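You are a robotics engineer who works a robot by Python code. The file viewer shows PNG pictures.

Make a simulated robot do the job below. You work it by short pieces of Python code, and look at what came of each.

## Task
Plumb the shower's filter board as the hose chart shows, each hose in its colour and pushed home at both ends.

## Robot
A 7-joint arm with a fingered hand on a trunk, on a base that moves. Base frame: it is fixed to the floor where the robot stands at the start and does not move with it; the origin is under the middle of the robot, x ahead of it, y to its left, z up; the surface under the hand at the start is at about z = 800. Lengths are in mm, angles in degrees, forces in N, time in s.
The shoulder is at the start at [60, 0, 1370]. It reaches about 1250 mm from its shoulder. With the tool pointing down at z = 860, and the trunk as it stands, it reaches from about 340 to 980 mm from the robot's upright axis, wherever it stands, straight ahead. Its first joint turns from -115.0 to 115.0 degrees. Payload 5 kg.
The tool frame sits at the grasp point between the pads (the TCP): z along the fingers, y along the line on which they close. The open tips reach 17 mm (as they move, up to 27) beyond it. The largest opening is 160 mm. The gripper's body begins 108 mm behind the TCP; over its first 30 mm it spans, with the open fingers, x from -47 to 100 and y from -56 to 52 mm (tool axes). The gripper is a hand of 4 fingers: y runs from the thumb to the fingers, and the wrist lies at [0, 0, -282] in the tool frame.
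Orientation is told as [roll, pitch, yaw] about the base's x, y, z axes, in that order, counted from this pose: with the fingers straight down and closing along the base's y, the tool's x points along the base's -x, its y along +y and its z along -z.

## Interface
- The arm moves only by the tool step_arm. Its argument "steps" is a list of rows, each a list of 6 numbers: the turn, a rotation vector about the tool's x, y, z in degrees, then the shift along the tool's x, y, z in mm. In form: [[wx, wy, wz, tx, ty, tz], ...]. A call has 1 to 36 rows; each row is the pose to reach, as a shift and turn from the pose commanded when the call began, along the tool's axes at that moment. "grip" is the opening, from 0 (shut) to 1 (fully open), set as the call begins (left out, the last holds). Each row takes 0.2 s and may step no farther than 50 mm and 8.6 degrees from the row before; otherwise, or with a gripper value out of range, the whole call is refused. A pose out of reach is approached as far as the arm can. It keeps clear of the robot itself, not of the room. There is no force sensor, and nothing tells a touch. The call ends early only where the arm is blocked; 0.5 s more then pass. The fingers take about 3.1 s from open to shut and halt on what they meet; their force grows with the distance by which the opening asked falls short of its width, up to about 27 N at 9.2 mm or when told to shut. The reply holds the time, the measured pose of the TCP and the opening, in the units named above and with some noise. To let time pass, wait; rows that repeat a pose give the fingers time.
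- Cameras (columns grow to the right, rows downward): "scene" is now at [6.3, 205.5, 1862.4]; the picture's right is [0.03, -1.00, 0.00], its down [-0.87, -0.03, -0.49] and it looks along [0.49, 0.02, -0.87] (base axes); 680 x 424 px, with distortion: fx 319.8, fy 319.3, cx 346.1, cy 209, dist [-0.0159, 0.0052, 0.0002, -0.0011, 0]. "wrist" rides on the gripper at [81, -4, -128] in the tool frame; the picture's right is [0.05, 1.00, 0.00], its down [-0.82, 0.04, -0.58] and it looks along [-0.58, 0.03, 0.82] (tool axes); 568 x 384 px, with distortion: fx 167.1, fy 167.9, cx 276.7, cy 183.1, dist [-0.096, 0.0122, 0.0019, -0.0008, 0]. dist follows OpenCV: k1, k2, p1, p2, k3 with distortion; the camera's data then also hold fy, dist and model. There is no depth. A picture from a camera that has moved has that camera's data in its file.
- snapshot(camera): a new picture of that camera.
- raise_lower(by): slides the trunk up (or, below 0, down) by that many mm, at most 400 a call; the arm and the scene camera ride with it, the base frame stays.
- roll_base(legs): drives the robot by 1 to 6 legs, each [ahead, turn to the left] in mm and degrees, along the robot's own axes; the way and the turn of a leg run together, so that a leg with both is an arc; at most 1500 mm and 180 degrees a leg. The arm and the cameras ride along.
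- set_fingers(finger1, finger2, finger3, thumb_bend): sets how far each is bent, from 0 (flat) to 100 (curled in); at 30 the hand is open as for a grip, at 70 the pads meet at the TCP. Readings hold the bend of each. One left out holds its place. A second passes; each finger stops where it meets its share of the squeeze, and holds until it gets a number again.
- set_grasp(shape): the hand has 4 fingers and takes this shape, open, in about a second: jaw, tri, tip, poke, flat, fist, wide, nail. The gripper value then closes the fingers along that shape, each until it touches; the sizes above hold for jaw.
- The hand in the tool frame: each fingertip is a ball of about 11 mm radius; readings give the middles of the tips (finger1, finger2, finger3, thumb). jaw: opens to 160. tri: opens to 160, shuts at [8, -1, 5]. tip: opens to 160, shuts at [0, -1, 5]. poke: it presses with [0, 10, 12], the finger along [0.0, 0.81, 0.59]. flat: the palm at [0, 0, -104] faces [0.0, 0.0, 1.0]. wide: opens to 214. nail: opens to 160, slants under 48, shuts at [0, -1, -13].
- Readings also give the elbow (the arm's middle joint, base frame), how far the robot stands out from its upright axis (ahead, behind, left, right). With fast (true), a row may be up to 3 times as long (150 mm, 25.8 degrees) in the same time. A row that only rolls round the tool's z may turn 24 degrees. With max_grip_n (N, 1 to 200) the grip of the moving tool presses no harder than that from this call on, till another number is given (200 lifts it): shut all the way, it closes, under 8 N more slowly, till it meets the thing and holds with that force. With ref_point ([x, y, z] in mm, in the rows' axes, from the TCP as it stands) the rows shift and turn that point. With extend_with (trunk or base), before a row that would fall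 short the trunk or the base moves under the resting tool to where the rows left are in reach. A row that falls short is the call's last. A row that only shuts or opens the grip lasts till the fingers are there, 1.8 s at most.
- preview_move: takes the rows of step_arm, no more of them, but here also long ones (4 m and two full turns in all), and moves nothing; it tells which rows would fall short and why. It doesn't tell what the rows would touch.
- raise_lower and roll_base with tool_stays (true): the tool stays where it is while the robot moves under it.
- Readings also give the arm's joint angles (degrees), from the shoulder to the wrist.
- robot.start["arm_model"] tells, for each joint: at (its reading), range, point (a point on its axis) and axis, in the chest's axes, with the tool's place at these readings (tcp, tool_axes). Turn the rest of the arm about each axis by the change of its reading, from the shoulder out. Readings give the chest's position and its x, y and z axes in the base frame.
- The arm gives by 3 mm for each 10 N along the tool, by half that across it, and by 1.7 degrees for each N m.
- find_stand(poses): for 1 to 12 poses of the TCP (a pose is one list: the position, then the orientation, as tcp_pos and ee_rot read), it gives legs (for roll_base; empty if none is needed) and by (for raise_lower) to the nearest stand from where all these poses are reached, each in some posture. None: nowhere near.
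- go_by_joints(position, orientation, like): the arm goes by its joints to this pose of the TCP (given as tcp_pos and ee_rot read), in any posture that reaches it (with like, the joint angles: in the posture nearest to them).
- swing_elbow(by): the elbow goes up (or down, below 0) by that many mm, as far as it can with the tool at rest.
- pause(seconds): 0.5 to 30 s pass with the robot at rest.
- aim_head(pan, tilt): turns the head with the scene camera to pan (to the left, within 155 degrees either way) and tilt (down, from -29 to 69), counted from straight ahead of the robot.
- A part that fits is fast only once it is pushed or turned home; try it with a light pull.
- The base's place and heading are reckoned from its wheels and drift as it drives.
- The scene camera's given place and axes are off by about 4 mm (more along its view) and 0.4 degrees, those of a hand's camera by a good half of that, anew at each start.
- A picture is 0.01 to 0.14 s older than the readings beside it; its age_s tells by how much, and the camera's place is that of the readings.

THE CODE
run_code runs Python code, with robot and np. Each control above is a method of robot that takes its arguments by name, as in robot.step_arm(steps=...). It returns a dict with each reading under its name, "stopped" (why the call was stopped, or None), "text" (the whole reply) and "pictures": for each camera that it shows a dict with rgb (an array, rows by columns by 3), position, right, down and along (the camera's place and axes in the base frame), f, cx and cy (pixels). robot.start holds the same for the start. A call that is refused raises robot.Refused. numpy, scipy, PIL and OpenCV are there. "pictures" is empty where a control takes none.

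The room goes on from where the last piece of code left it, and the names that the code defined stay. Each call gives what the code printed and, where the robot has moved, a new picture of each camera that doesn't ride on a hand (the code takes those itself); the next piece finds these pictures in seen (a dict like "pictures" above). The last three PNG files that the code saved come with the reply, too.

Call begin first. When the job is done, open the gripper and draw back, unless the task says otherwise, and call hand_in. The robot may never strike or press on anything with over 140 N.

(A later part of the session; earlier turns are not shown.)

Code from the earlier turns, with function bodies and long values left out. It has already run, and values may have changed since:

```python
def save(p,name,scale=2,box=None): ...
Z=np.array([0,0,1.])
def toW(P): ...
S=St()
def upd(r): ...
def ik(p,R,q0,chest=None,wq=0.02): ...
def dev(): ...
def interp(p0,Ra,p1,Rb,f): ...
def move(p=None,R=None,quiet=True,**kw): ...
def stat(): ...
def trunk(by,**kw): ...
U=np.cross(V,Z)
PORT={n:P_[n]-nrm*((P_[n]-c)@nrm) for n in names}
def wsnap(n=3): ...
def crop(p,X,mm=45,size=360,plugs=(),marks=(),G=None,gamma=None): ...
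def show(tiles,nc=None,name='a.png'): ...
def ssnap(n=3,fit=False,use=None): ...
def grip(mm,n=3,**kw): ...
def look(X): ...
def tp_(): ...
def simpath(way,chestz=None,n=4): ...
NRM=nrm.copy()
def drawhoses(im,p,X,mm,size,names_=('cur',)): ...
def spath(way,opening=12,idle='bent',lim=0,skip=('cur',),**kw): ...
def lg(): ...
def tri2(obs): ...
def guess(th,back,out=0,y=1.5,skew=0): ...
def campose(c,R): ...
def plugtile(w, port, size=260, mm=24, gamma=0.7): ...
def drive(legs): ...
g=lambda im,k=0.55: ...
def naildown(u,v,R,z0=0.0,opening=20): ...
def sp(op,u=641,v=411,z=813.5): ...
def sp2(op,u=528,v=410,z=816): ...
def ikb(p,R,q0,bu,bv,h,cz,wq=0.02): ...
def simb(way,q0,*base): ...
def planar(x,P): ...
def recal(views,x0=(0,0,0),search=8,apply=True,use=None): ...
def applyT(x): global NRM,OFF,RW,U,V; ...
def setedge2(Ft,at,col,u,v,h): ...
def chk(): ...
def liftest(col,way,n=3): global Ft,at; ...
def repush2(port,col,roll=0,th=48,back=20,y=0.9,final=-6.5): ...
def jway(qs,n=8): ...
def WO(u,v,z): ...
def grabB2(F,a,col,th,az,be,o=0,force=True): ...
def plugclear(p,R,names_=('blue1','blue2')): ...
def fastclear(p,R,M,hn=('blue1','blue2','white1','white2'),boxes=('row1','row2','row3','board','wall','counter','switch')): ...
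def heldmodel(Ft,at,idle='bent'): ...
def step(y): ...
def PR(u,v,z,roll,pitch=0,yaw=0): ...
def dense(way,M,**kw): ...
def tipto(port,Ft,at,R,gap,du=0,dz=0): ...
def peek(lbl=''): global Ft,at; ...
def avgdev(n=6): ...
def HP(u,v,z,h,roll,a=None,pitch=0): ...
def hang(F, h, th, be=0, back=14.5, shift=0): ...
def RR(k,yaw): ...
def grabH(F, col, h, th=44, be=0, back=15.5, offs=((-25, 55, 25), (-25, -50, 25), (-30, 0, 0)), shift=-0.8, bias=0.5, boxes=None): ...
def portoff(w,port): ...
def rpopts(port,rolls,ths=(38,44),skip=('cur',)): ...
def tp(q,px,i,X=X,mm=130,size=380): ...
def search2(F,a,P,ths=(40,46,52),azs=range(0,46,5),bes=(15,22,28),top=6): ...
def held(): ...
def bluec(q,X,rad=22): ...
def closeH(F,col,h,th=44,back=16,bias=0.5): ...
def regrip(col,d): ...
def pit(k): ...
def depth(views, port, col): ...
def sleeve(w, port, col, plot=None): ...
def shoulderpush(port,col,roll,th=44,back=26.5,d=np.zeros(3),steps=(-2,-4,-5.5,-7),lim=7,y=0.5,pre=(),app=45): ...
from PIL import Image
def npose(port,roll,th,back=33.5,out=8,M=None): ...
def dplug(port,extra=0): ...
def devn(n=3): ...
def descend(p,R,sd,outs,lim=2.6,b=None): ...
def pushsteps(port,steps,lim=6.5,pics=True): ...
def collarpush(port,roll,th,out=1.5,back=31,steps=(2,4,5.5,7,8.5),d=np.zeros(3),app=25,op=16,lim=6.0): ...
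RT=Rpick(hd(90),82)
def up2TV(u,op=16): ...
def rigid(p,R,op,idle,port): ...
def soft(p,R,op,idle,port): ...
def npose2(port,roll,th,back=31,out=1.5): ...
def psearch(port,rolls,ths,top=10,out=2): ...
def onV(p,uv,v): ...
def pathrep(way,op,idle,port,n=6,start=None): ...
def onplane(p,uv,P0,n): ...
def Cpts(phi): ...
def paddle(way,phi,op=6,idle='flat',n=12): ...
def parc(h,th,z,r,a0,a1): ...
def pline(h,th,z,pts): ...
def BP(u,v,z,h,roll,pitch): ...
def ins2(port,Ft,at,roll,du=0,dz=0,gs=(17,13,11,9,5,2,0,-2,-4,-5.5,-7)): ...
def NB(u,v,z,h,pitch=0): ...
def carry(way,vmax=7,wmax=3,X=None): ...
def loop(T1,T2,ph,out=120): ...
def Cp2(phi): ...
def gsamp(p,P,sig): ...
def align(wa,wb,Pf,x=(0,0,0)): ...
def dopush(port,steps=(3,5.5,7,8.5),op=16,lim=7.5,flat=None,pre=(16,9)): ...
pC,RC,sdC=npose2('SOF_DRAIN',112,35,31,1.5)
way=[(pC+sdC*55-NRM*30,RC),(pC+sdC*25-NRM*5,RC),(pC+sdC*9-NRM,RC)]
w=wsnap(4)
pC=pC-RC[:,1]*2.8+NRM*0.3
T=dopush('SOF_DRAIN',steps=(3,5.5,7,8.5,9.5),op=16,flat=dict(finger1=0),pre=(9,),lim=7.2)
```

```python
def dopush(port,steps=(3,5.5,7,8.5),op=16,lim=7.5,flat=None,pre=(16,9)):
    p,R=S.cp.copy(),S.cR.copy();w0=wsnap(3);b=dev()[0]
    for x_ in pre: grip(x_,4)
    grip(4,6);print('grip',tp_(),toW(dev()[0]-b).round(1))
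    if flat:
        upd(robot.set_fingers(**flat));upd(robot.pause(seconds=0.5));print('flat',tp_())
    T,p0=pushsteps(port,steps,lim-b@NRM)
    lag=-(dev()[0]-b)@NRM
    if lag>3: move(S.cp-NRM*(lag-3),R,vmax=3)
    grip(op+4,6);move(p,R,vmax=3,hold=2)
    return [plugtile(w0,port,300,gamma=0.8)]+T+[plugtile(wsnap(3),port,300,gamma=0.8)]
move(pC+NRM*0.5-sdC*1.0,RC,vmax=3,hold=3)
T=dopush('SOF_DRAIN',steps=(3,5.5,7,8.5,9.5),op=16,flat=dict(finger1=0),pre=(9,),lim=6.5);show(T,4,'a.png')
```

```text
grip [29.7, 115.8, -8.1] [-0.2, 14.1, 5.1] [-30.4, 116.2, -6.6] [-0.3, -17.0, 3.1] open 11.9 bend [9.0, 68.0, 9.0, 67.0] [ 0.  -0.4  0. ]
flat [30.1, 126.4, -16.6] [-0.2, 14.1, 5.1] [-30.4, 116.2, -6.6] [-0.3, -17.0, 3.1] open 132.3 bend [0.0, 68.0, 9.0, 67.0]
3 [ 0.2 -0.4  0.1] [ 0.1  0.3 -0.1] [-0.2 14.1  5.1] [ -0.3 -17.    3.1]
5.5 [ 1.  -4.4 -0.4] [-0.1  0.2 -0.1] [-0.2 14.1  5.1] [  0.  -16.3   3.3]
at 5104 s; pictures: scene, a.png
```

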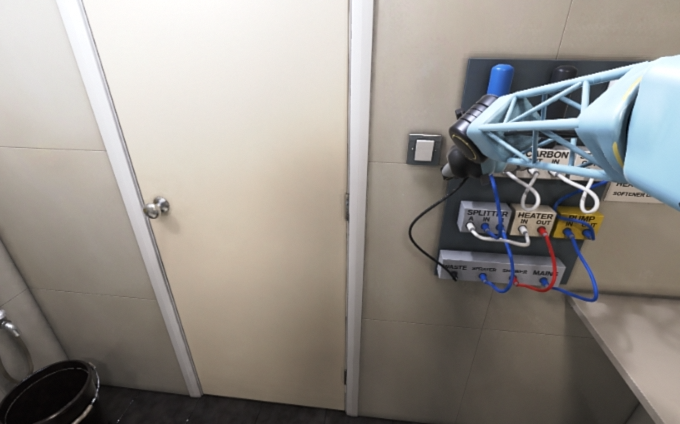

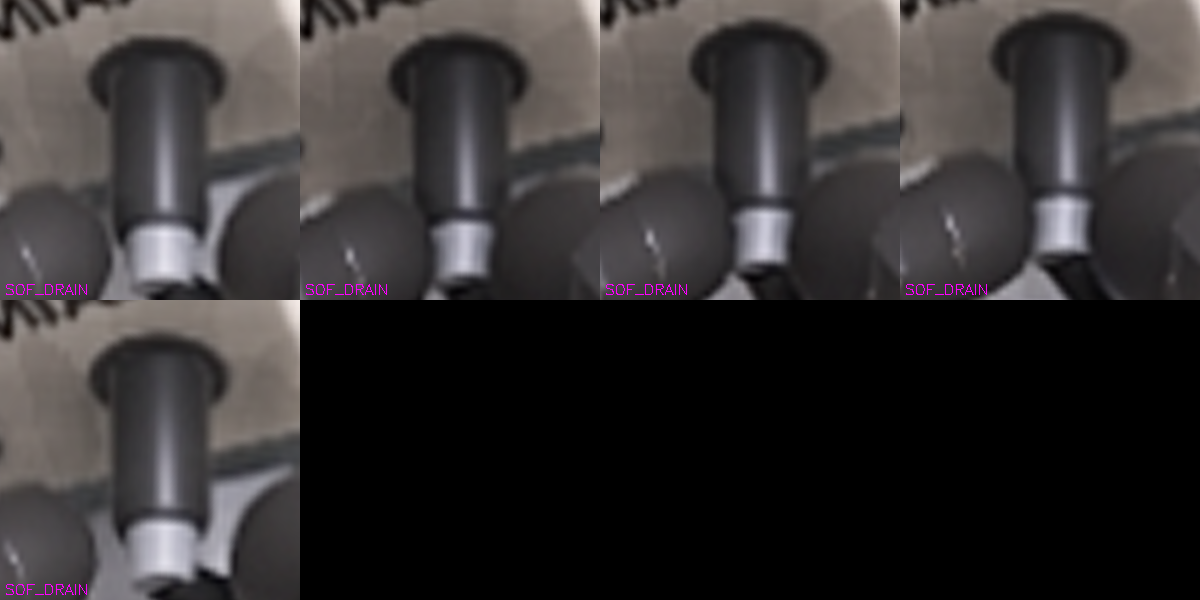

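```python
grip(16,3)
T=dopush('SOF_DRAIN',steps=(3,5.5,7,8,9),op=16,flat=dict(finger1=0),pre=(9,),lim=9.5);show(T,4,'b.png')
spath([(S.cp+sdC*25-NRM*5,RC),(WO(-10,670,1285),RC),(WO(0,656,1272),RT)],20,'flat',vmax=8,wmax=4,hold=4,lim=3);stat();w=wsnap(6)
show([plugtile(w,n,380,gamma=0.6) for n in ('SOF_DRAIN','SOF_OUT','SOF_IN')],3,'a.png')
```

```text
grip [30.1, 94.4, 4.5] [-0.1, 14.4, 6.6] [-29.8, 94.0, 4.5] [-0.3, -14.9, 3.8] open 9.2 bend [26.0, 68.0, 27.0, 68.0] [ 0.1 -1.2  1.2]
flat [29.8, 125.0, -14.7] [-0.1, 14.4, 6.6] [-29.8, 94.0, 4.5] [-0.8, -15.4, 3.5] open 129.1 bend [1.0, 69.0, 27.0, 68.0]
3 [ 0.5 -2.6  0.1] [ 0.   0.2 -0.2] [-0.1 13.8  4.4] [ -0.8 -15.4   3.5]
5.5 [-0.2 -3.7  0.4] [-0.   0.3 -0. ] [-0.1 13.8  4.4] [ -0.8 -15.4   3.5]
7 [-0.4 -4.7  0.5] [-0.2  0.2 -0.1] [-0.1 13.8  4.4] [ -0.8 -15.4   3.5]
8 [ 0.3 -6.8 -0.5] [-0.2  0.2 -0.1] [-0.1 13.8  4.4] [ -0.8 -15.4   3.5]
9 [ 0.1 -7.6 -0.6] [-0.2  0.2 -0.1] [-0.1 13.8  4.4] [ -0.8 -15.4   3.5]
t 5126.3 cmdW [  -1.18  664.44 1272.  ] dev [ 0.24 -0.12 -2.5 ] [-0.1   0.    0.11] q [-6. 23.  1. 52.  0. 97. 89.] elbW [  -8.  193. 1388.] chest 943.9 open 20.2
at 5126 s; pictures: scene, b.png, a.png
```

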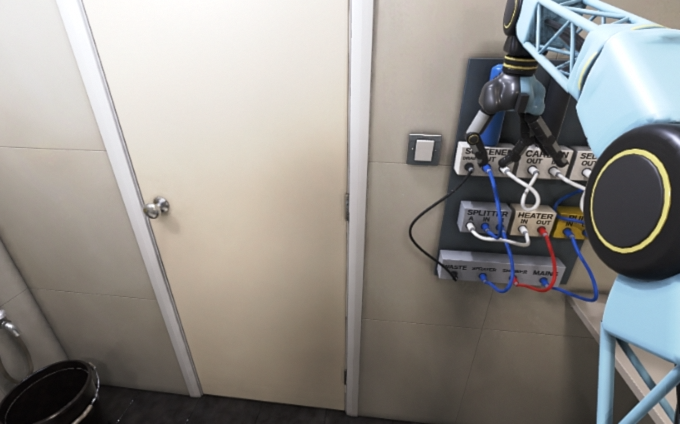

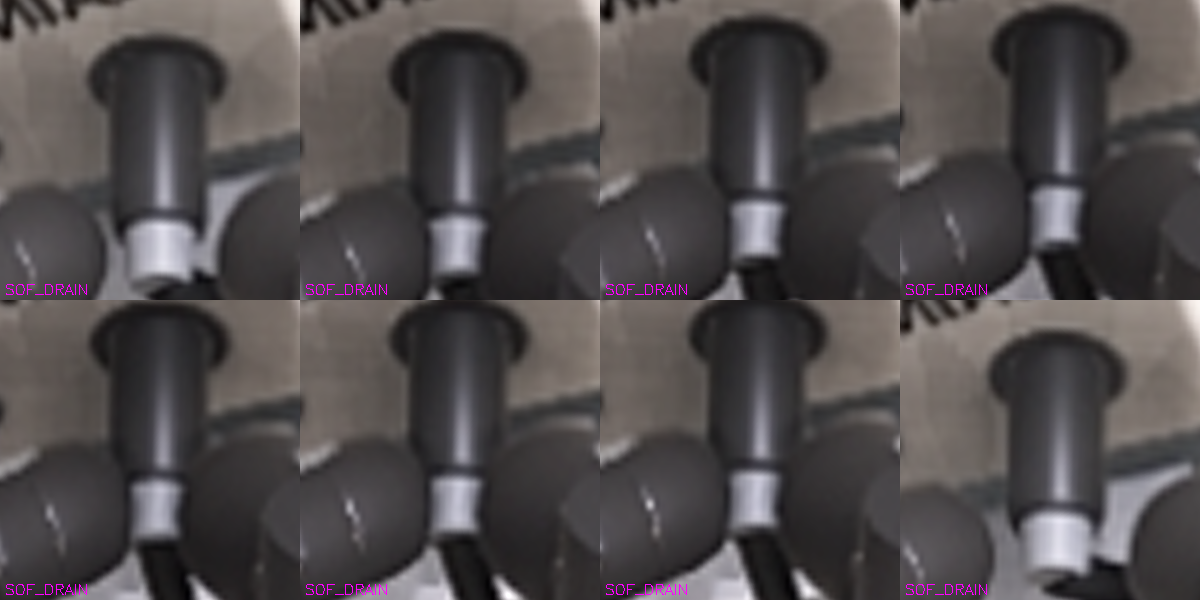

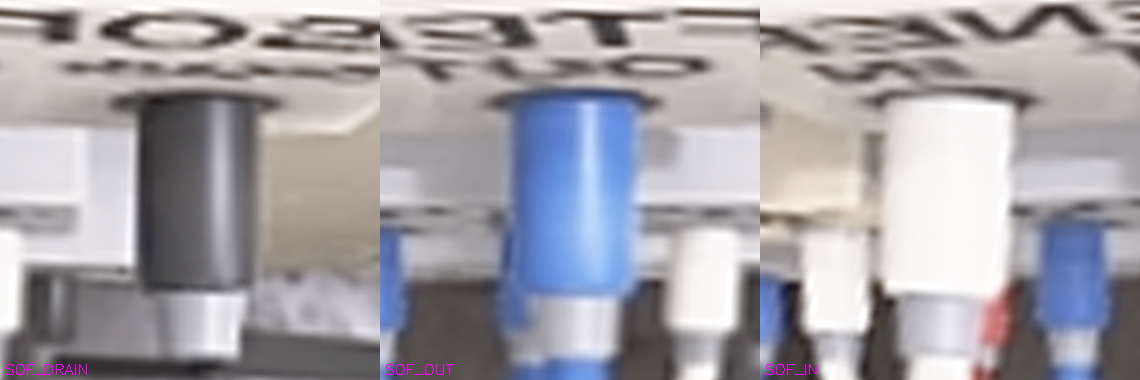

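```python
def rep(port,roll,th,op=26):
    p,R,sd=npose2(port,roll,th,31,1.5)
    print(port,th,roll,rigid(p,R,op,'flat',port),rigid(p+NRM*3,R,8,'bent',port),soft(p,R,op,'flat',port),soft(p,R,8,'bent',port))
for roll in (145,155,165,175):
    for port in ('SPL_A','SPL_IN'): rep(port,roll,44)
for roll in (100,120,140,160,200,220,240): rep('WASTE',roll,38,18)
ch=np.array(S.r['chest position'],float)
for cz in (660,800,940):
    ch[2]=cz
    for port,roll,th in (('SPL_A',160,44),('SPL_IN',160,44),('WASTE',120,38),('WASTE',220,38)):
        p,R,sd=npose2(port,roll,th,31,1.5);q,e,el,wr=ik(p,R,np.array([-10,20,0,100,-70,45,140.]),ch);print(cz,port,roll,q.round(),round(e,1))
```

```text
SPL_A 44 145 ('f2/SPL_IN', 17.2) ('th/row2', 15) ('f3/white1', 10.7) ('f2/white3', 12.3)
SPL_IN 44 145 ('th/SPL_A', 9.8) ('th/SPL_A', 5.7) ('th/white3', 7.9) ('th/white3', 3.8)
SPL_A 44 155 ('th/row2', 18) ('th/row2', 15) ('f3/white1', 14.1) ('th/white3', 12.8)
SPL_IN 44 155 ('th/SPL_A', 15.0) ('th/SPL_A', 10.9) ('f3/white1', 1.8) ('th/white3', 9.2)
SPL_A 44 165 ('th/row2', 18) ('th/row2', 15) ('f1/black', 13.7) ('th/white3', 12.4)
SPL_IN 44 165 ('th/row2', 18) ('th/row2', 15) ('f3/white1', -4.2) ('f2/blue1', 11.9)
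SPL_A 44 175 ('th/row2', 18) ('th/row2', 15) ('f1/black', 2.5) ('th/white3', 11.8)
SPL_IN 44 175 ('th/row2', 18) ('th/row2', 15) ('f3/white1', 12.5) ('f2/blue1', 11.8)
WASTE 38 100 ('f1/row3', 17) ('f1/row3', -2) ('f3/blue2', -6.0) ('f3/blue2', -12.8)
WASTE 38 120 ('th/row3', 18) ('f1/row3', 8) ('f3/blue2', 22.1) ('f3/blue2', 11.5)
WASTE 38 140 ('th/row3', 18) ('th/row3', 15) ('f2/black', 27.4) ('f2/black', 25.3)
WASTE 38 160 ('th/row3', 18) ('th/row3', 15) ('f2/black', 17.1) ('f2/black', 15.5)
WASTE 38 200 ('th/row3', 18) ('th/row3', 15) ('f2/black', -5.6) ('f1/black', -12.4)
WASTE 38 220 ('th/row3', 18) ('th/row3', 15) ('f2/black', -4.2) ('f2/black', -1.9)
WASTE 38 240 ('th/row3', 18) ('th/row3', 15) ('f2/black', 6.1) ('f3/black', 1.6)
660 SPL_A 160 [-24.  10.   1.  89. -79.  58. 106.] 0.0
660 SPL_IN 160 [-20.   9.   1.  90. -80.  54. 106.] 0.0
660 WASTE 120 [-16.   7.   1. 103. -60.  30. 127.] 0.0
660 WASTE 220 [ -23.   24.   -2.  117. -140.   84.  121.] 0.0
800 SPL_A 160 [-24.  13.   1. 102. -90.  56. 126.] 0.0
800 SPL_IN 160 [-20.  12.   0. 104. -92.  53. 127.] 0.0
800 WASTE 120 [-16.  13.   1. 113. -92.  25. 163.] 0.0
800 WASTE 220 [ -24.   37.   -3.  119. -139.   95.  132.] 0.0
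940 SPL_A 160 [ -24.   21.    0.  111. -101.   58.  146.] 0.0
940 SPL_IN 160 [ -20.   20.    0.  112. -104.   55.  147.] 0.0
940 WASTE 120 [  33.   42.   64.  119. -122.   59.  172.] 0.2
940 WASTE 220 [ -26.   53.   -5.  115. -136.  102.  141.] 0.0
at 5126 s; pictures: none, as the robot has not moved
```

```python
pC,RC,sdC=npose2('SPL_A',152,44,31,1.5);zt=RC[:,2]
way=[(WO(-60,600,1290),interp(S.cp,S.cR,pC,RC,0.3)[1]),(WO(-90,600,1200),interp(S.cp,S.cR,pC,RC,0.8)[1]),(pC-zt*90,RC),(pC-zt*40,RC),(pC+sdC*12-NRM*3,RC),(pC,RC)]
pathrep(way,20,'flat','SPL_A');simpath(way,740)
spath(way[:1],20,'flat',vmax=15,wmax=5,hold=0,lim=5);trunk(-200,tool_stays=True);spath(way[1:4],20,'flat',vmax=15,wmax=5,hold=0,lim=5);spath(way[4:5],20,'flat',vmax=6,hold=3,lim=5);stat();w=wsnap(4)
show([crop(w,PORT['SPL_A']-NRM*22,65,700,plugs=[dplug('SPL_A',0.7),dplug('SPL_IN',0.7)],gamma=0.8),plugtile(w,'SPL_A',700)],2,'a.png')
```

```text
[ -61.  608. 1290.] ('cam/cans', 34) ('f2/blue1', 55.2)
[ -91.  608. 1200.] ('f2/SOF_DRAIN', 112.1) ('f2/blue1', 89.8)
[ -52.  664. 1083.] ('f1/SOF_DRAIN', 45.2) ('f3/blue1', -4.7)
[ -21.  700. 1067.] ('f1/SOF_OUT', 22.6) ('f3/blue1', -11.6)
[  -8.  726. 1060.] ('f1/SOF_OUT', 18.2) ('f1/blue1', 11.2)
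[   3.  729. 1054.] ('th/row2', 18) ('f3/white1', 11.0)
[ -61.  608. 1290.] [-28.  28. -30.  17.  -1. 115.  77.] 19.0 elb [ -85.  217. 1164.] wr [-137.  497. 1528.]
[ -91.  608. 1200.] [-61.   5. -29.  77. -51.  76.  95.] 0.0 elb [ -66.   24. 1234.] wr [-252.  432. 1349.]
[ -52.  664. 1083.] [-58.   5. -30.  98. -73.  58. 115.] 0.0 elb [ -67.   30. 1233.] wr [-225.  461. 1174.]
[ -21.  700. 1067.] [-53.   9. -30.  97. -72.  52. 114.] 0.0 elb [ -80.   54. 1228.] wr [-194.  497. 1158.]
[  -8.  726. 1060.] [-50.  11. -30.  94. -71.  49. 114.] 0.0 elb [ -90.   74. 1222.] wr [-180.  523. 1151.]
[   3.  729. 1054.] [-49.  12. -31.  95. -72.  48. 114.] 0.0 elb [ -89.   77. 1222.] wr [-170.  526. 1145.]
t 5138.7 cmdW [  -7.54  725.75 1059.56] dev [ 0.35 -0.22  0.54] [ 0.25 -0.08 -0.32] q [-21.  12.   4.  99. -82.  54. 124.] elbW [ -53.   96. 1276.] chest 792.5 open 20.1
at 5139 s; pictures: scene, a.png
```

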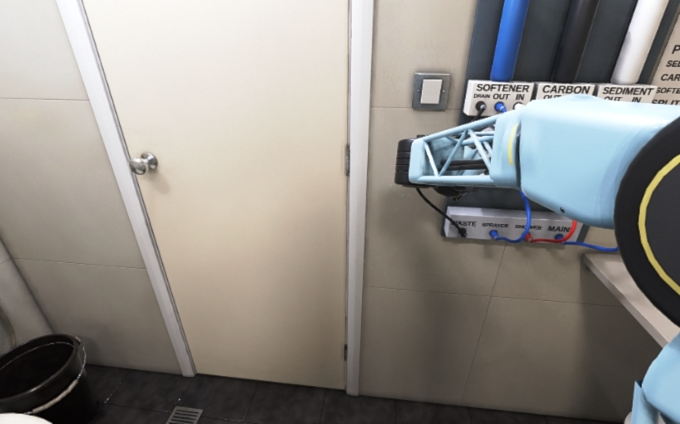

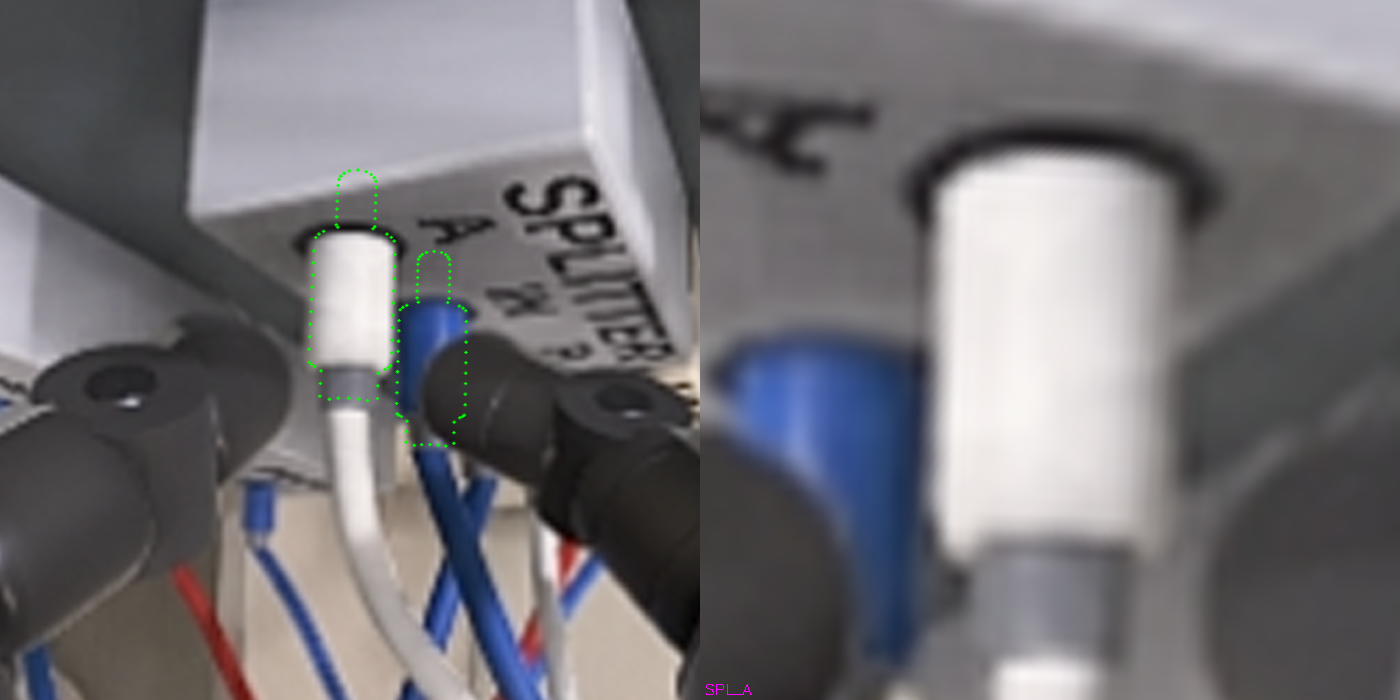

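```python
print(tp_());save(w,'a.png',2.2)
print(soft(S.cp,S.cR,20,'flat','SPL_A'))
```

```text
[31.1, 122.1, -12.0] [-0.5, 20.7, 5.7] [-30.8, 125.8, -14.6] [-0.2, -22.2, 4.0] open 20.1 bend [3.0, 65.0, 1.0, 65.0]
('f3/white1', 16.2)
at 5139 s; pictures: a.png
```

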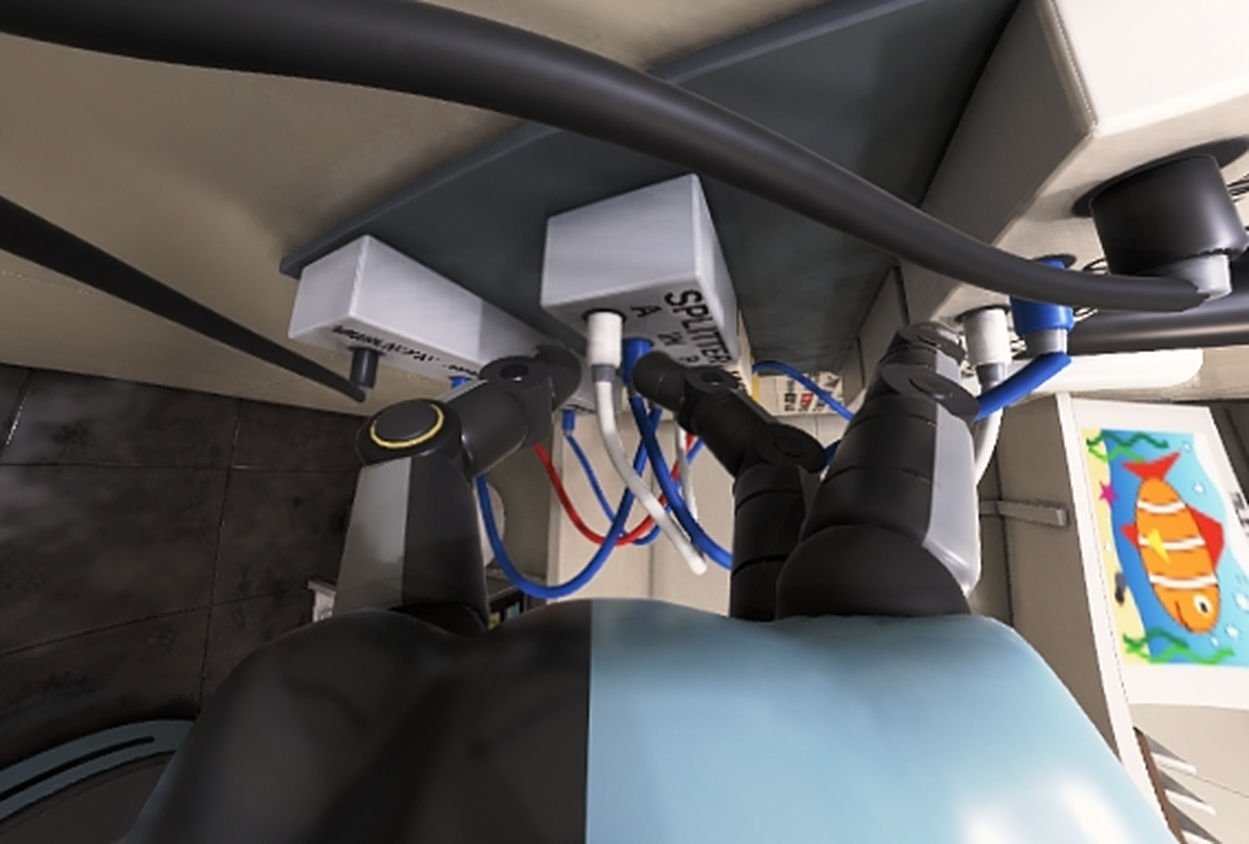

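```python
pC=pC-RC[:,1]*1.0
move(pC,RC,vmax=3,hold=3)
T=dopush('SPL_A',steps=(3,5.5,7,8.5,9.2),op=16,pre=(16,9),lim=9);show(T,4,'a.png')
```

```text
grip [29.9, 114.5, -6.9] [0.3, 11.1, 4.8] [-30.0, 118.0, -8.6] [-0.1, -17.7, 2.5] open 11.6 bend [10.0, 70.0, 8.0, 67.0] [ 0.5 -0.9  0. ]
3 [ 0.4 -1.5  0.8] [ 0.2  0.1 -0.5] [ 0.3 11.1  4.8] [ -0.1 -17.7   2.5]
5.5 [ 0.6 -3.2  0.8] [ 0.2  0.3 -0.5] [ 0.3 11.1  4.8] [ -0.1 -17.7   2.5]
7 [ 0.4 -4.2  0.8] [ 0.3  0.3 -0.5] [ 0.1 12.1  4. ] [ -0.1 -17.7   2.5]
8.5 [ 0.4 -3.9  1.2] [ 0.3  0.3 -0.5] [-0.5 13.1  3.9] [ -0.1 -17.7   2.5]
9.2 [ 0.2 -4.3  1.4] [ 0.3  0.3 -0.4] [-0.5 13.1  3.9] [ -0.1 -17.7   2.5]
at 5154 s; pictures: scene, a.png
```

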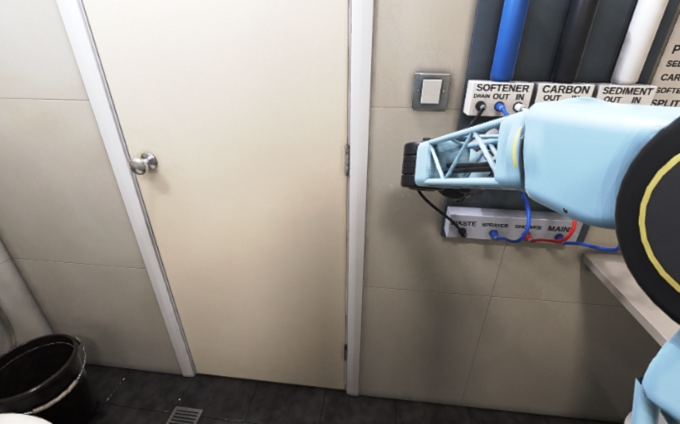

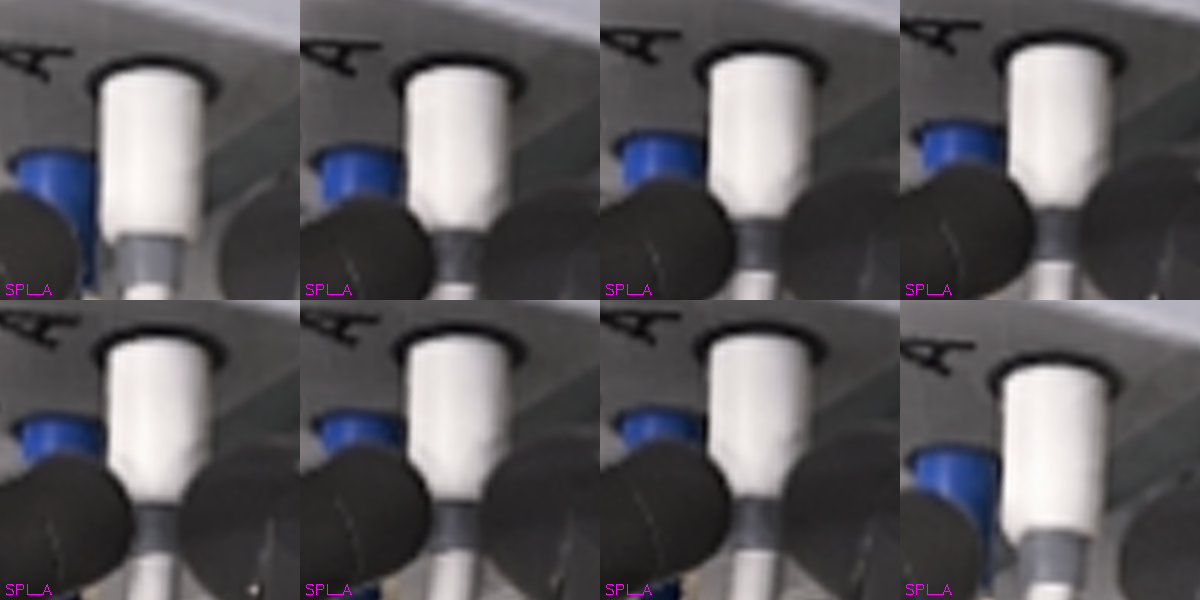

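```python
move(pC-sdC*2.0+NRM*0.5,RC,vmax=3,hold=3)
T=dopush('SPL_A',steps=(3,5.5,7,8.2,9.2),op=16,pre=(16,9),lim=9);show(T,4,'a.png')
```

```text
grip [29.3, 94.3, 5.3] [0.3, 12.3, 5.0] [-30.4, 95.7, 3.9] [-0.1, -16.3, 4.6] open 8.6 bend [27.0, 69.0, 26.0, 68.0] [-0.9 -0.  -1.1]
3 [ 0.7 -2.3 -1.3] [-0.   0.1 -0.2] [ 0.3 12.3  5. ] [ -0.1 -16.3   4.6]
5.5 [ 0.5 -5.7  1.2] [ 0.  -0.  -0.5] [ 0.3 12.3  5. ] [ -0.1 -16.3   4.6]
7 [ 0.6 -6.7  1.2] [ 0.  -0.  -0.5] [-0.3 12.4  5.1] [ -0.7 -16.2   2.3]
8.2 [ 0.5 -7.8  1.2] [ 0.  -0.  -0.5] [-0.3 12.4  5.1] [ -0.7 -16.2   2.3]
9.2 [-0.  -7.5  0.3] [-0.2 -0.  -0.4] [ 0.5 12.1  3.7] [ -0.7 -16.2   2.3]
at 5168 s; pictures: scene, a.png
```

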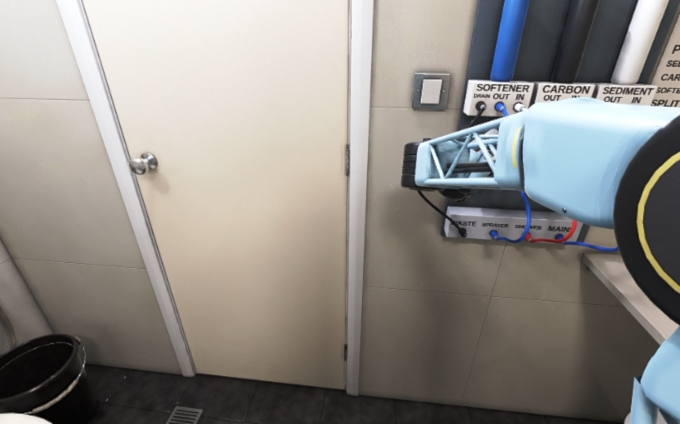

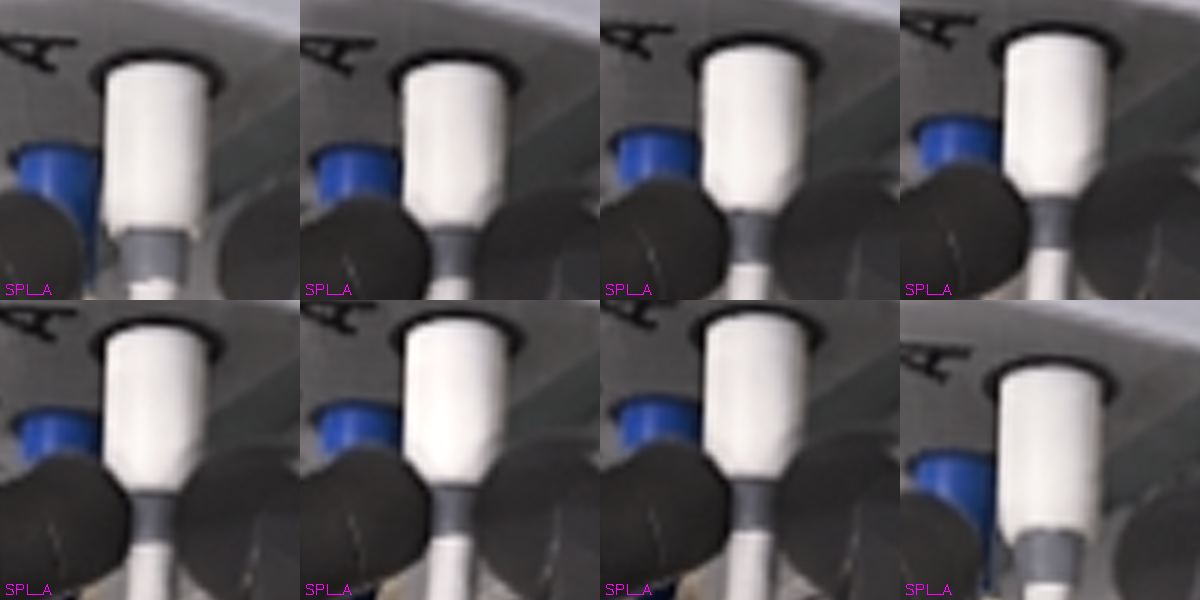

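```python
dA=pC-sdC*2.0-npose2('SPL_A',152,44,31,1.5)[0]
for roll in (148,152):
    pD,RD,sdD=npose2('SPL_IN',roll,44,31,1.5);pD=pD+dA
    way=[(S.cp-NRM*3,RD),(pD-NRM*3-U*12,RD),(pD,RD)];print(roll);pathrep(way,26,'flat','SPL_IN',n=8)
```

```text
148
[   4.  726. 1052.] ('th/SPL_A', 5.9) ('f2/white3', 6.8)
[  34.  726. 1052.] ('th/SPL_A', 2.9) ('th/white3', 3.6)
[  46.  729. 1052.] ('th/SPL_A', 8.8) ('f3/white1', 7.2)
152
[   4.  726. 1052.] ('th/SPL_A', 5.9) ('f2/white3', 7.1)
[  33.  726. 1052.] ('th/SPL_A', 3.6) ('f3/white1', 3.1)
[  45.  729. 1052.] ('th/SPL_A', 10.3) ('f3/white1', 3.6)
at 5168 s; pictures: none, as the robot has not moved
```

```python
pD,RD,sdD=npose2('SPL_IN',149,44,31,1.5);pD=pD+dA
grip(28,4)
wayD=[(S.cp-NRM*3+Z*1,RD),(pD-NRM*3-U*12+Z*0.5,RD),(pD,RD)]
spath(wayD,28,'flat',vmax=4,wmax=2,hold=3,lim=3);stat();print(tp_());w=wsnap(4)
show([crop(w,PORT['SPL_IN']-NRM*22,65,700,plugs=[dplug('SPL_IN',0.7)],gamma=0.8),plugtile(w,'SPL_IN',700)],2,'a.png')
```

```text
t 5172.8 cmdW [  45.47  728.78 1052.15] dev [ 0.17  1.79 -1.05] [0.12 0.2  0.03] q [-17.  10.   1. 101. -81.  47. 124.] elbW [ -40.   90. 1275.] chest 793.5 open 27.6
[30.1, 124.9, -14.8] [0.3, 24.9, 5.8] [-29.9, 124.7, -15.4] [0.0, -25.8, 4.3] open 27.6 bend [1.0, 63.0, 1.0, 63.0]
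at 5173 s; pictures: scene, a.png
```

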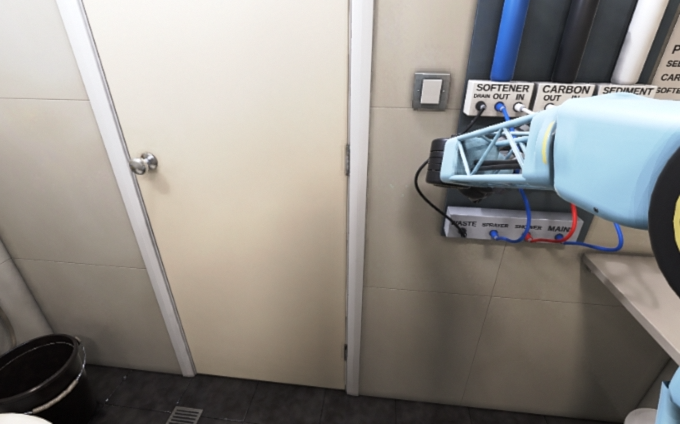

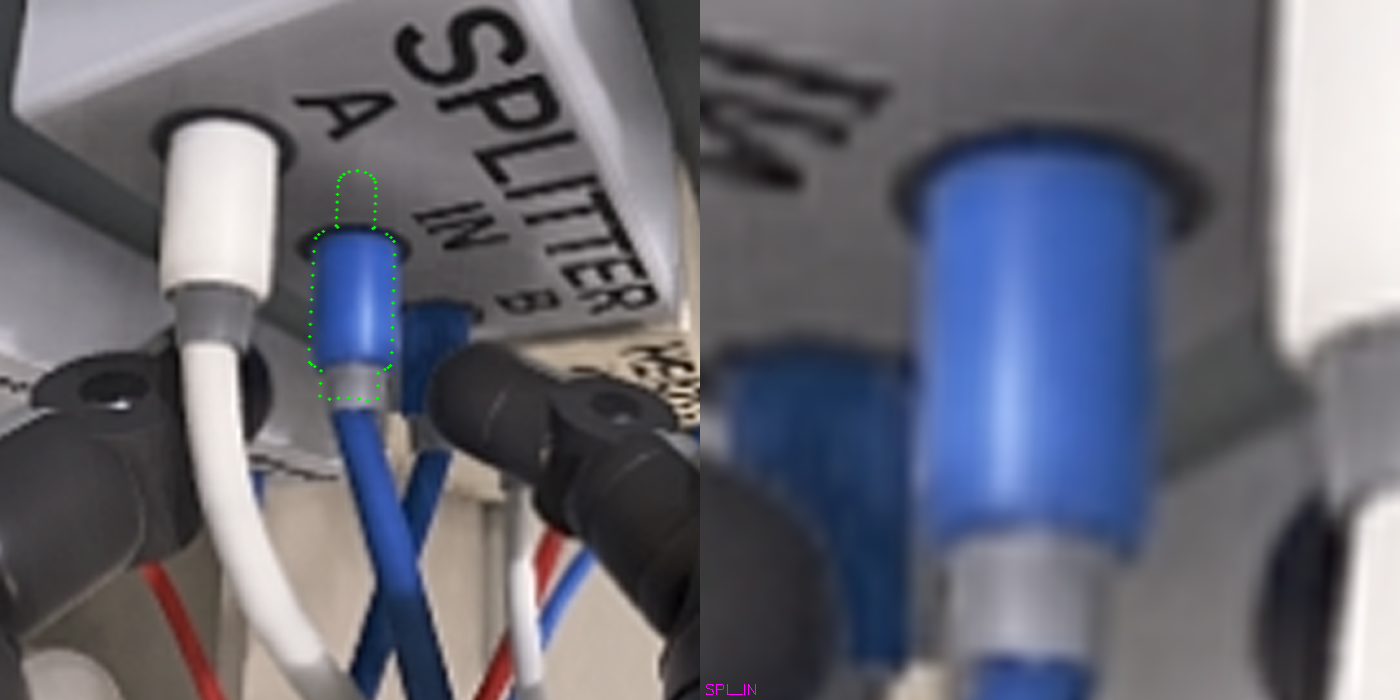

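```python
move(pD+RD[:,1]*0.8+NRM*1.0,RD,vmax=3,hold=2)
T=dopush('SPL_IN',steps=(3,5.5,7,8.2),op=24,pre=(16,9),lim=10);show(T,4,'a.png')
# way out: slide left past SPL_A, further left until the idle fingers are outside the blue loop, then back
wayO=[(pD-NRM*3-U*12+Z*0.5,RD),(pD-NRM*4-U*41+Z*0.5,RD),(pD-NRM*20-U*80-Z*8,RD),(pD-NRM*35-U*125-Z*10,RD),(pD-NRM*110-U*150-Z*10,RD)]
pathrep(wayO,28,'flat','SPL_IN',n=8)
```

```text
grip [30.3, 94.8, 4.1] [-0.3, 13.1, 4.9] [-29.9, 95.1, 4.0] [0.3, -16.0, 3.5] open 10.0 bend [27.0, 69.0, 26.0, 68.0] [-0.3  0.1 -0.3]
3 [-0.1 -2.9  0.2] [ 0.2 -0.  -0.3] [-0.3 13.1  4.9] [  0.3 -16.    3.5]
5.5 [ 0.2 -5.2  0.2] [ 0.2 -0.  -0.2] [-0.3 13.1  4.9] [  0.3 -16.    3.5]
7 [ 0.3 -6.5  0.2] [ 0.2 -0.  -0.3] [-0.3 13.1  4.9] [  0.3 -16.    3.5]
8.2 [ 1.4 -7.6 -0.4] [ 0.1 -0.2 -0.3] [-0.3 13.1  4.9] [  0.3 -16.    3.5]
[  33.  726. 1053.] ('th/SPL_A', 8.3) ('f3/white1', 5.7)
[   4.  725. 1053.] ('th/SPL_A', 3.6) ('th/white3', 4.1)
[ -35.  709. 1044.] ('f2/SPL_A', 4.2) ('f2/white3', 2.0)
[ -80.  694. 1042.] ('f2/SPL_A', 24.4) ('f1/black', 12.6)
[-105.  619. 1042.] ('f1/SOF_DRAIN', 55.5) ('f1/black', 21.3)
at 5185 s; pictures: scene, a.png
```

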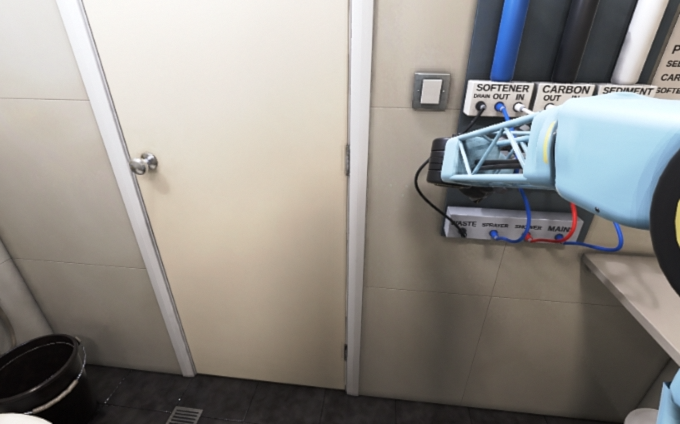

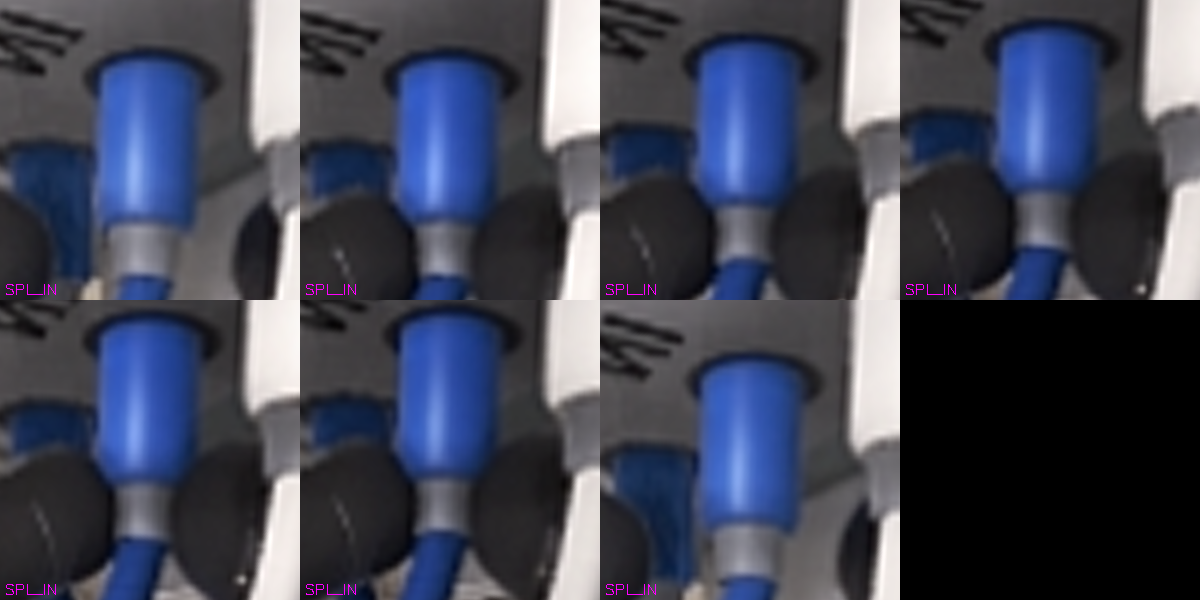

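```python
wayO[2]=(pD-NRM*16-U*80-Z*3,RD);pathrep(wayO,28,'flat','SPL_IN',n=8)
spath(wayO[:2],28,'flat',vmax=4,hold=2,lim=3);wS=wsnap(5);spath(wayO[2:4],28,'flat',vmax=5,hold=0,lim=3);spath(wayO[4:],28,'flat',vmax=10,hold=2,lim=3);print(tp_());stat()
pC,RC,sdC=npose2('WASTE',138,38,31,0.0)
way=[(pC-NRM*110-U*60+Z*50,RC),(pC-NRM*55-U*10+Z*8,RC),(pC-NRM*22,RC),(pC,RC)];pathrep(way,18,'flat','WASTE',n=8);simpath(way,660)
look(WO(100,730,1050));s=ssnap(3);im=crop(s,WO(100,730,1050),300,800,gamma=0.8);drawhoses(im,s,WO(100,730,1050),300,800,('black',));Image.fromarray(im).save('a.png')
```

```text
[  33.  726. 1053.] ('th/SPL_A', 8.3) ('f3/white1', 5.7)
[   4.  725. 1053.] ('th/SPL_A', 3.6) ('th/white3', 4.1)
[ -35.  713. 1049.] ('f2/SPL_A', 4.9) ('f2/white3', 3.7)
[ -80.  694. 1042.] ('f2/SPL_A', 23.9) ('f1/black', 11.9)
[-105.  619. 1042.] ('f1/SOF_DRAIN', 55.5) ('f1/black', 21.3)
[29.5, 122.7, -14.8] [0.4, 24.9, 7.9] [-30.1, 125.3, -14.6] [-0.5, -27.3, 5.0] open 27.0 bend [2.0, 63.0, 1.0, 63.0]
t 5195.6 cmdW [-104.53  618.78 1041.8 ] dev [-0.21  0.86 -0.4 ] [ 0.09 -0.07 -0.05] q [-29.   5.   9. 109. -78.  64. 131.] elbW [ -54.   36. 1287.] chest 794.5 open 27.0
[-72. 619. 933.] ('f1/SPL_A', 94.4) ('f3/blue1', 38.1)
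[-22. 674. 891.] ('f1/SPL_IN', 55.0) ('f3/blue2', 13.0)
[-12. 707. 883.] ('th/row3', 40) ('f3/blue2', 21.9)
[-12. 729. 883.] ('th/row3', 18) ('f2/black', 29.6)
[-72. 619. 933.] [-23.  -2.   8. 111. -74.  49. 131.] 0.0 elb [ -28.  -18. 1160.] wr [-201.  396. 1048.]
[-22. 674. 891.] [-16.   3.   7. 111. -81.  42. 135.] 0.0 elb [ -32.   30. 1156.] wr [-151.  451. 1006.]
[-12. 707. 883.] [-15.   7.   7. 108. -82.  40. 135.] 0.0 elb [ -33.   61. 1150.] wr [-141.  484.  999.]
[-12. 729. 883.] [-15.   9.   7. 105. -81.  40. 134.] 0.0 elb [ -35.   81. 1146.] wr [-141.  506.  999.]
at 5197 s; pictures: scene, a.png
```

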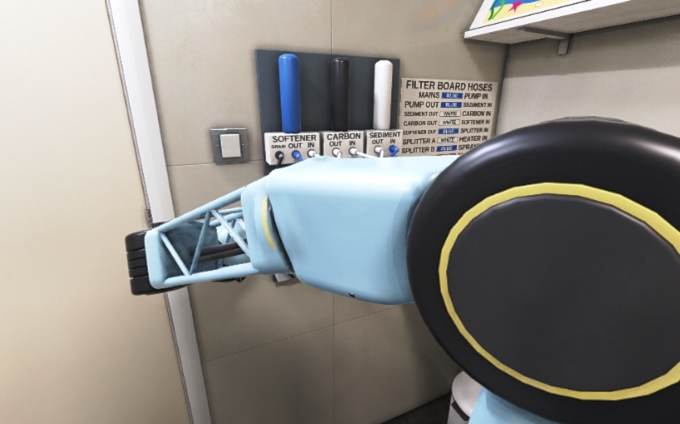

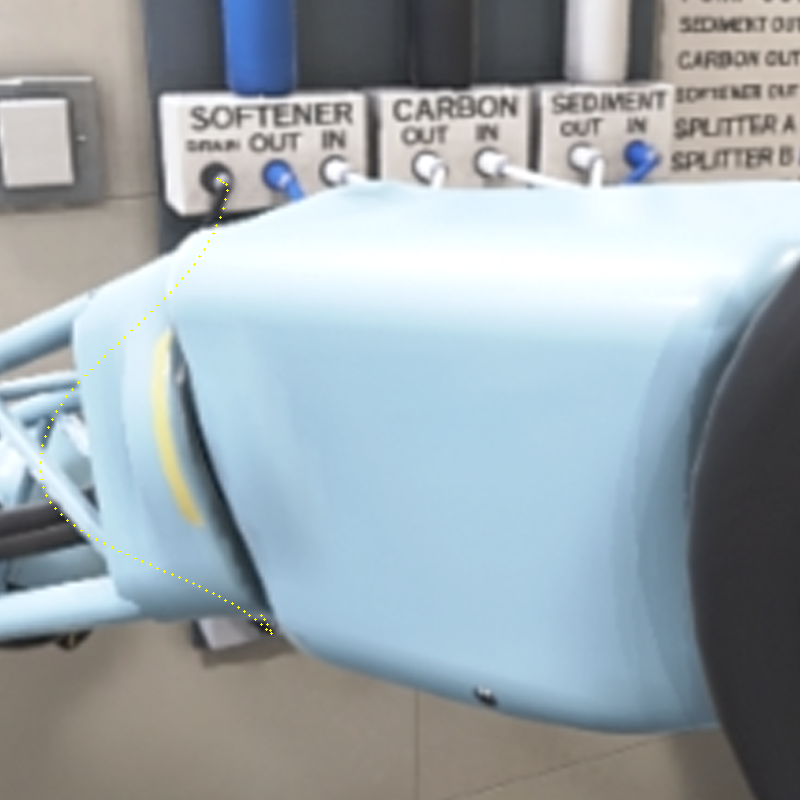

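```python
trunk(-100);grip(18,2)
spath([(pC-NRM*90-U*50+Z*40,RC)]+way[1:3],18,'flat',vmax=10,wmax=4,hold=3,lim=5);stat();w=wsnap(4)
show([crop(w,PORT['WASTE']-NRM*25,65,700,plugs=[dplug('WASTE',0.7)],gamma=0.7),plugtile(w,'WASTE',700)],2,'a.png')
```

```text
t 5204.4 cmdW [-11.8  706.95 883.2 ] dev [ 1.4   1.26 -0.5 ] [0.01 0.06 0.22] q [-18.   8.   4. 110. -87.  39. 142.] elbW [ -37.   74. 1183.] chest 693.7 open 17.9
at 5204 s; pictures: scene, a.png
```

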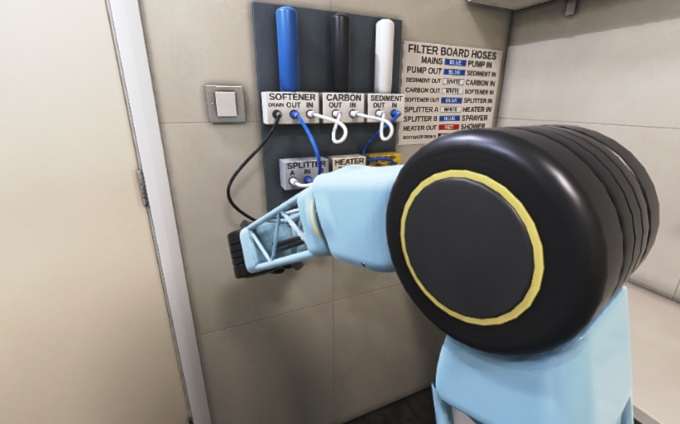

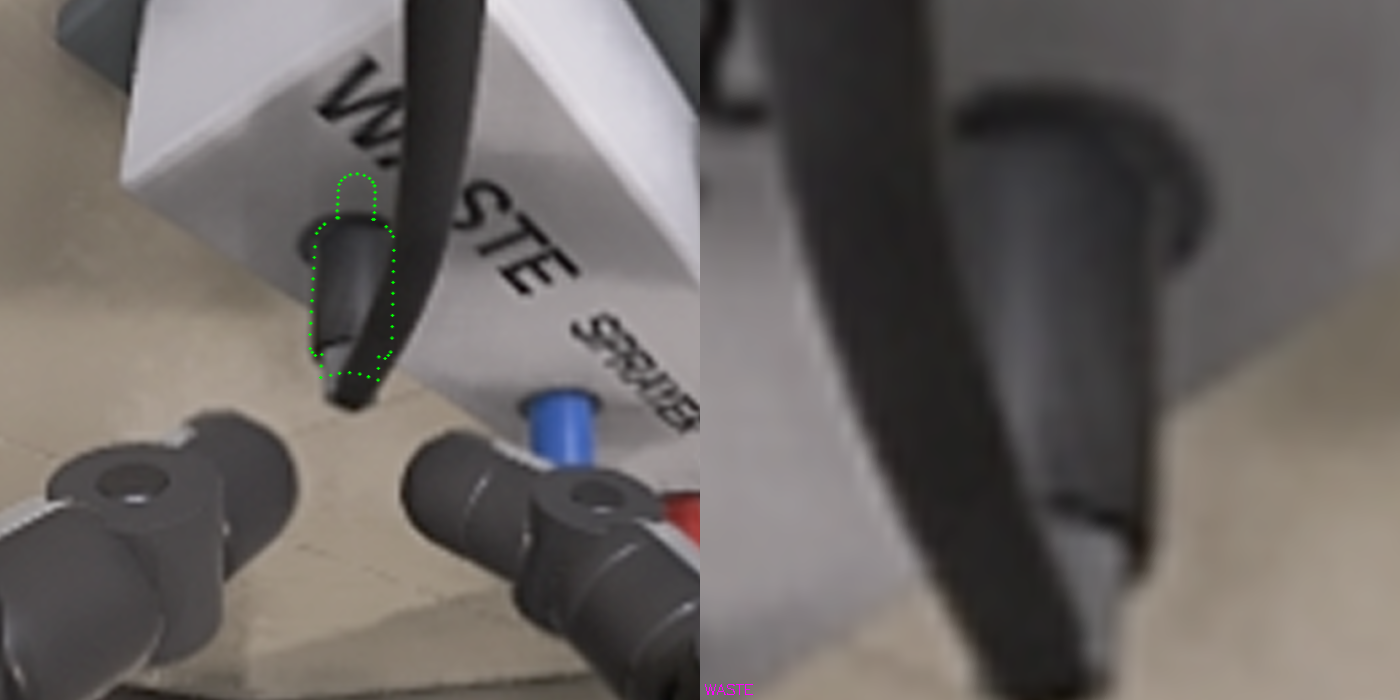

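```python
move(pC-NRM*0.3,RC,vmax=3,hold=3)
T=dopush('WASTE',steps=(3,5.5,7,8.2,9.2),op=16,pre=(16,9),lim=10);show(T,4,'a.png')
```

```text
grip [29.8, 94.9, 5.0] [0.4, 13.7, 4.6] [-30.5, 95.2, 4.1] [-0.5, -15.7, 2.5] open 10.1 bend [27.0, 69.0, 26.0, 67.0] [ 0.  -0.3  0. ]
3 [ 1.2 -1.9  0.5] [0.  0.1 0.1] [ 0.4 13.7  4.6] [ -0.5 -15.7   2.5]
5.5 [ 2.  -3.5 -0.5] [-0.1  0.1 -0. ] [ 0.4 13.7  4.6] [ -0.5 -15.7   2.5]
7 [ 2.2 -4.6 -0.7] [-0.1  0.1 -0.1] [ 0.4 13.7  4.6] [ -0.5 -15.7   2.5]
8.2 [ 2.2 -5.7 -0.7] [-0.1  0.1 -0. ] [ 0.4 13.7  4.6] [ -0.5 -15.7   2.5]
9.2 [ 2.2 -6.6 -0.6] [-0.1  0.1 -0. ] [ 0.4 13.7  4.6] [ -0.5 -15.7   2.5]
at 5219 s; pictures: scene, a.png
```

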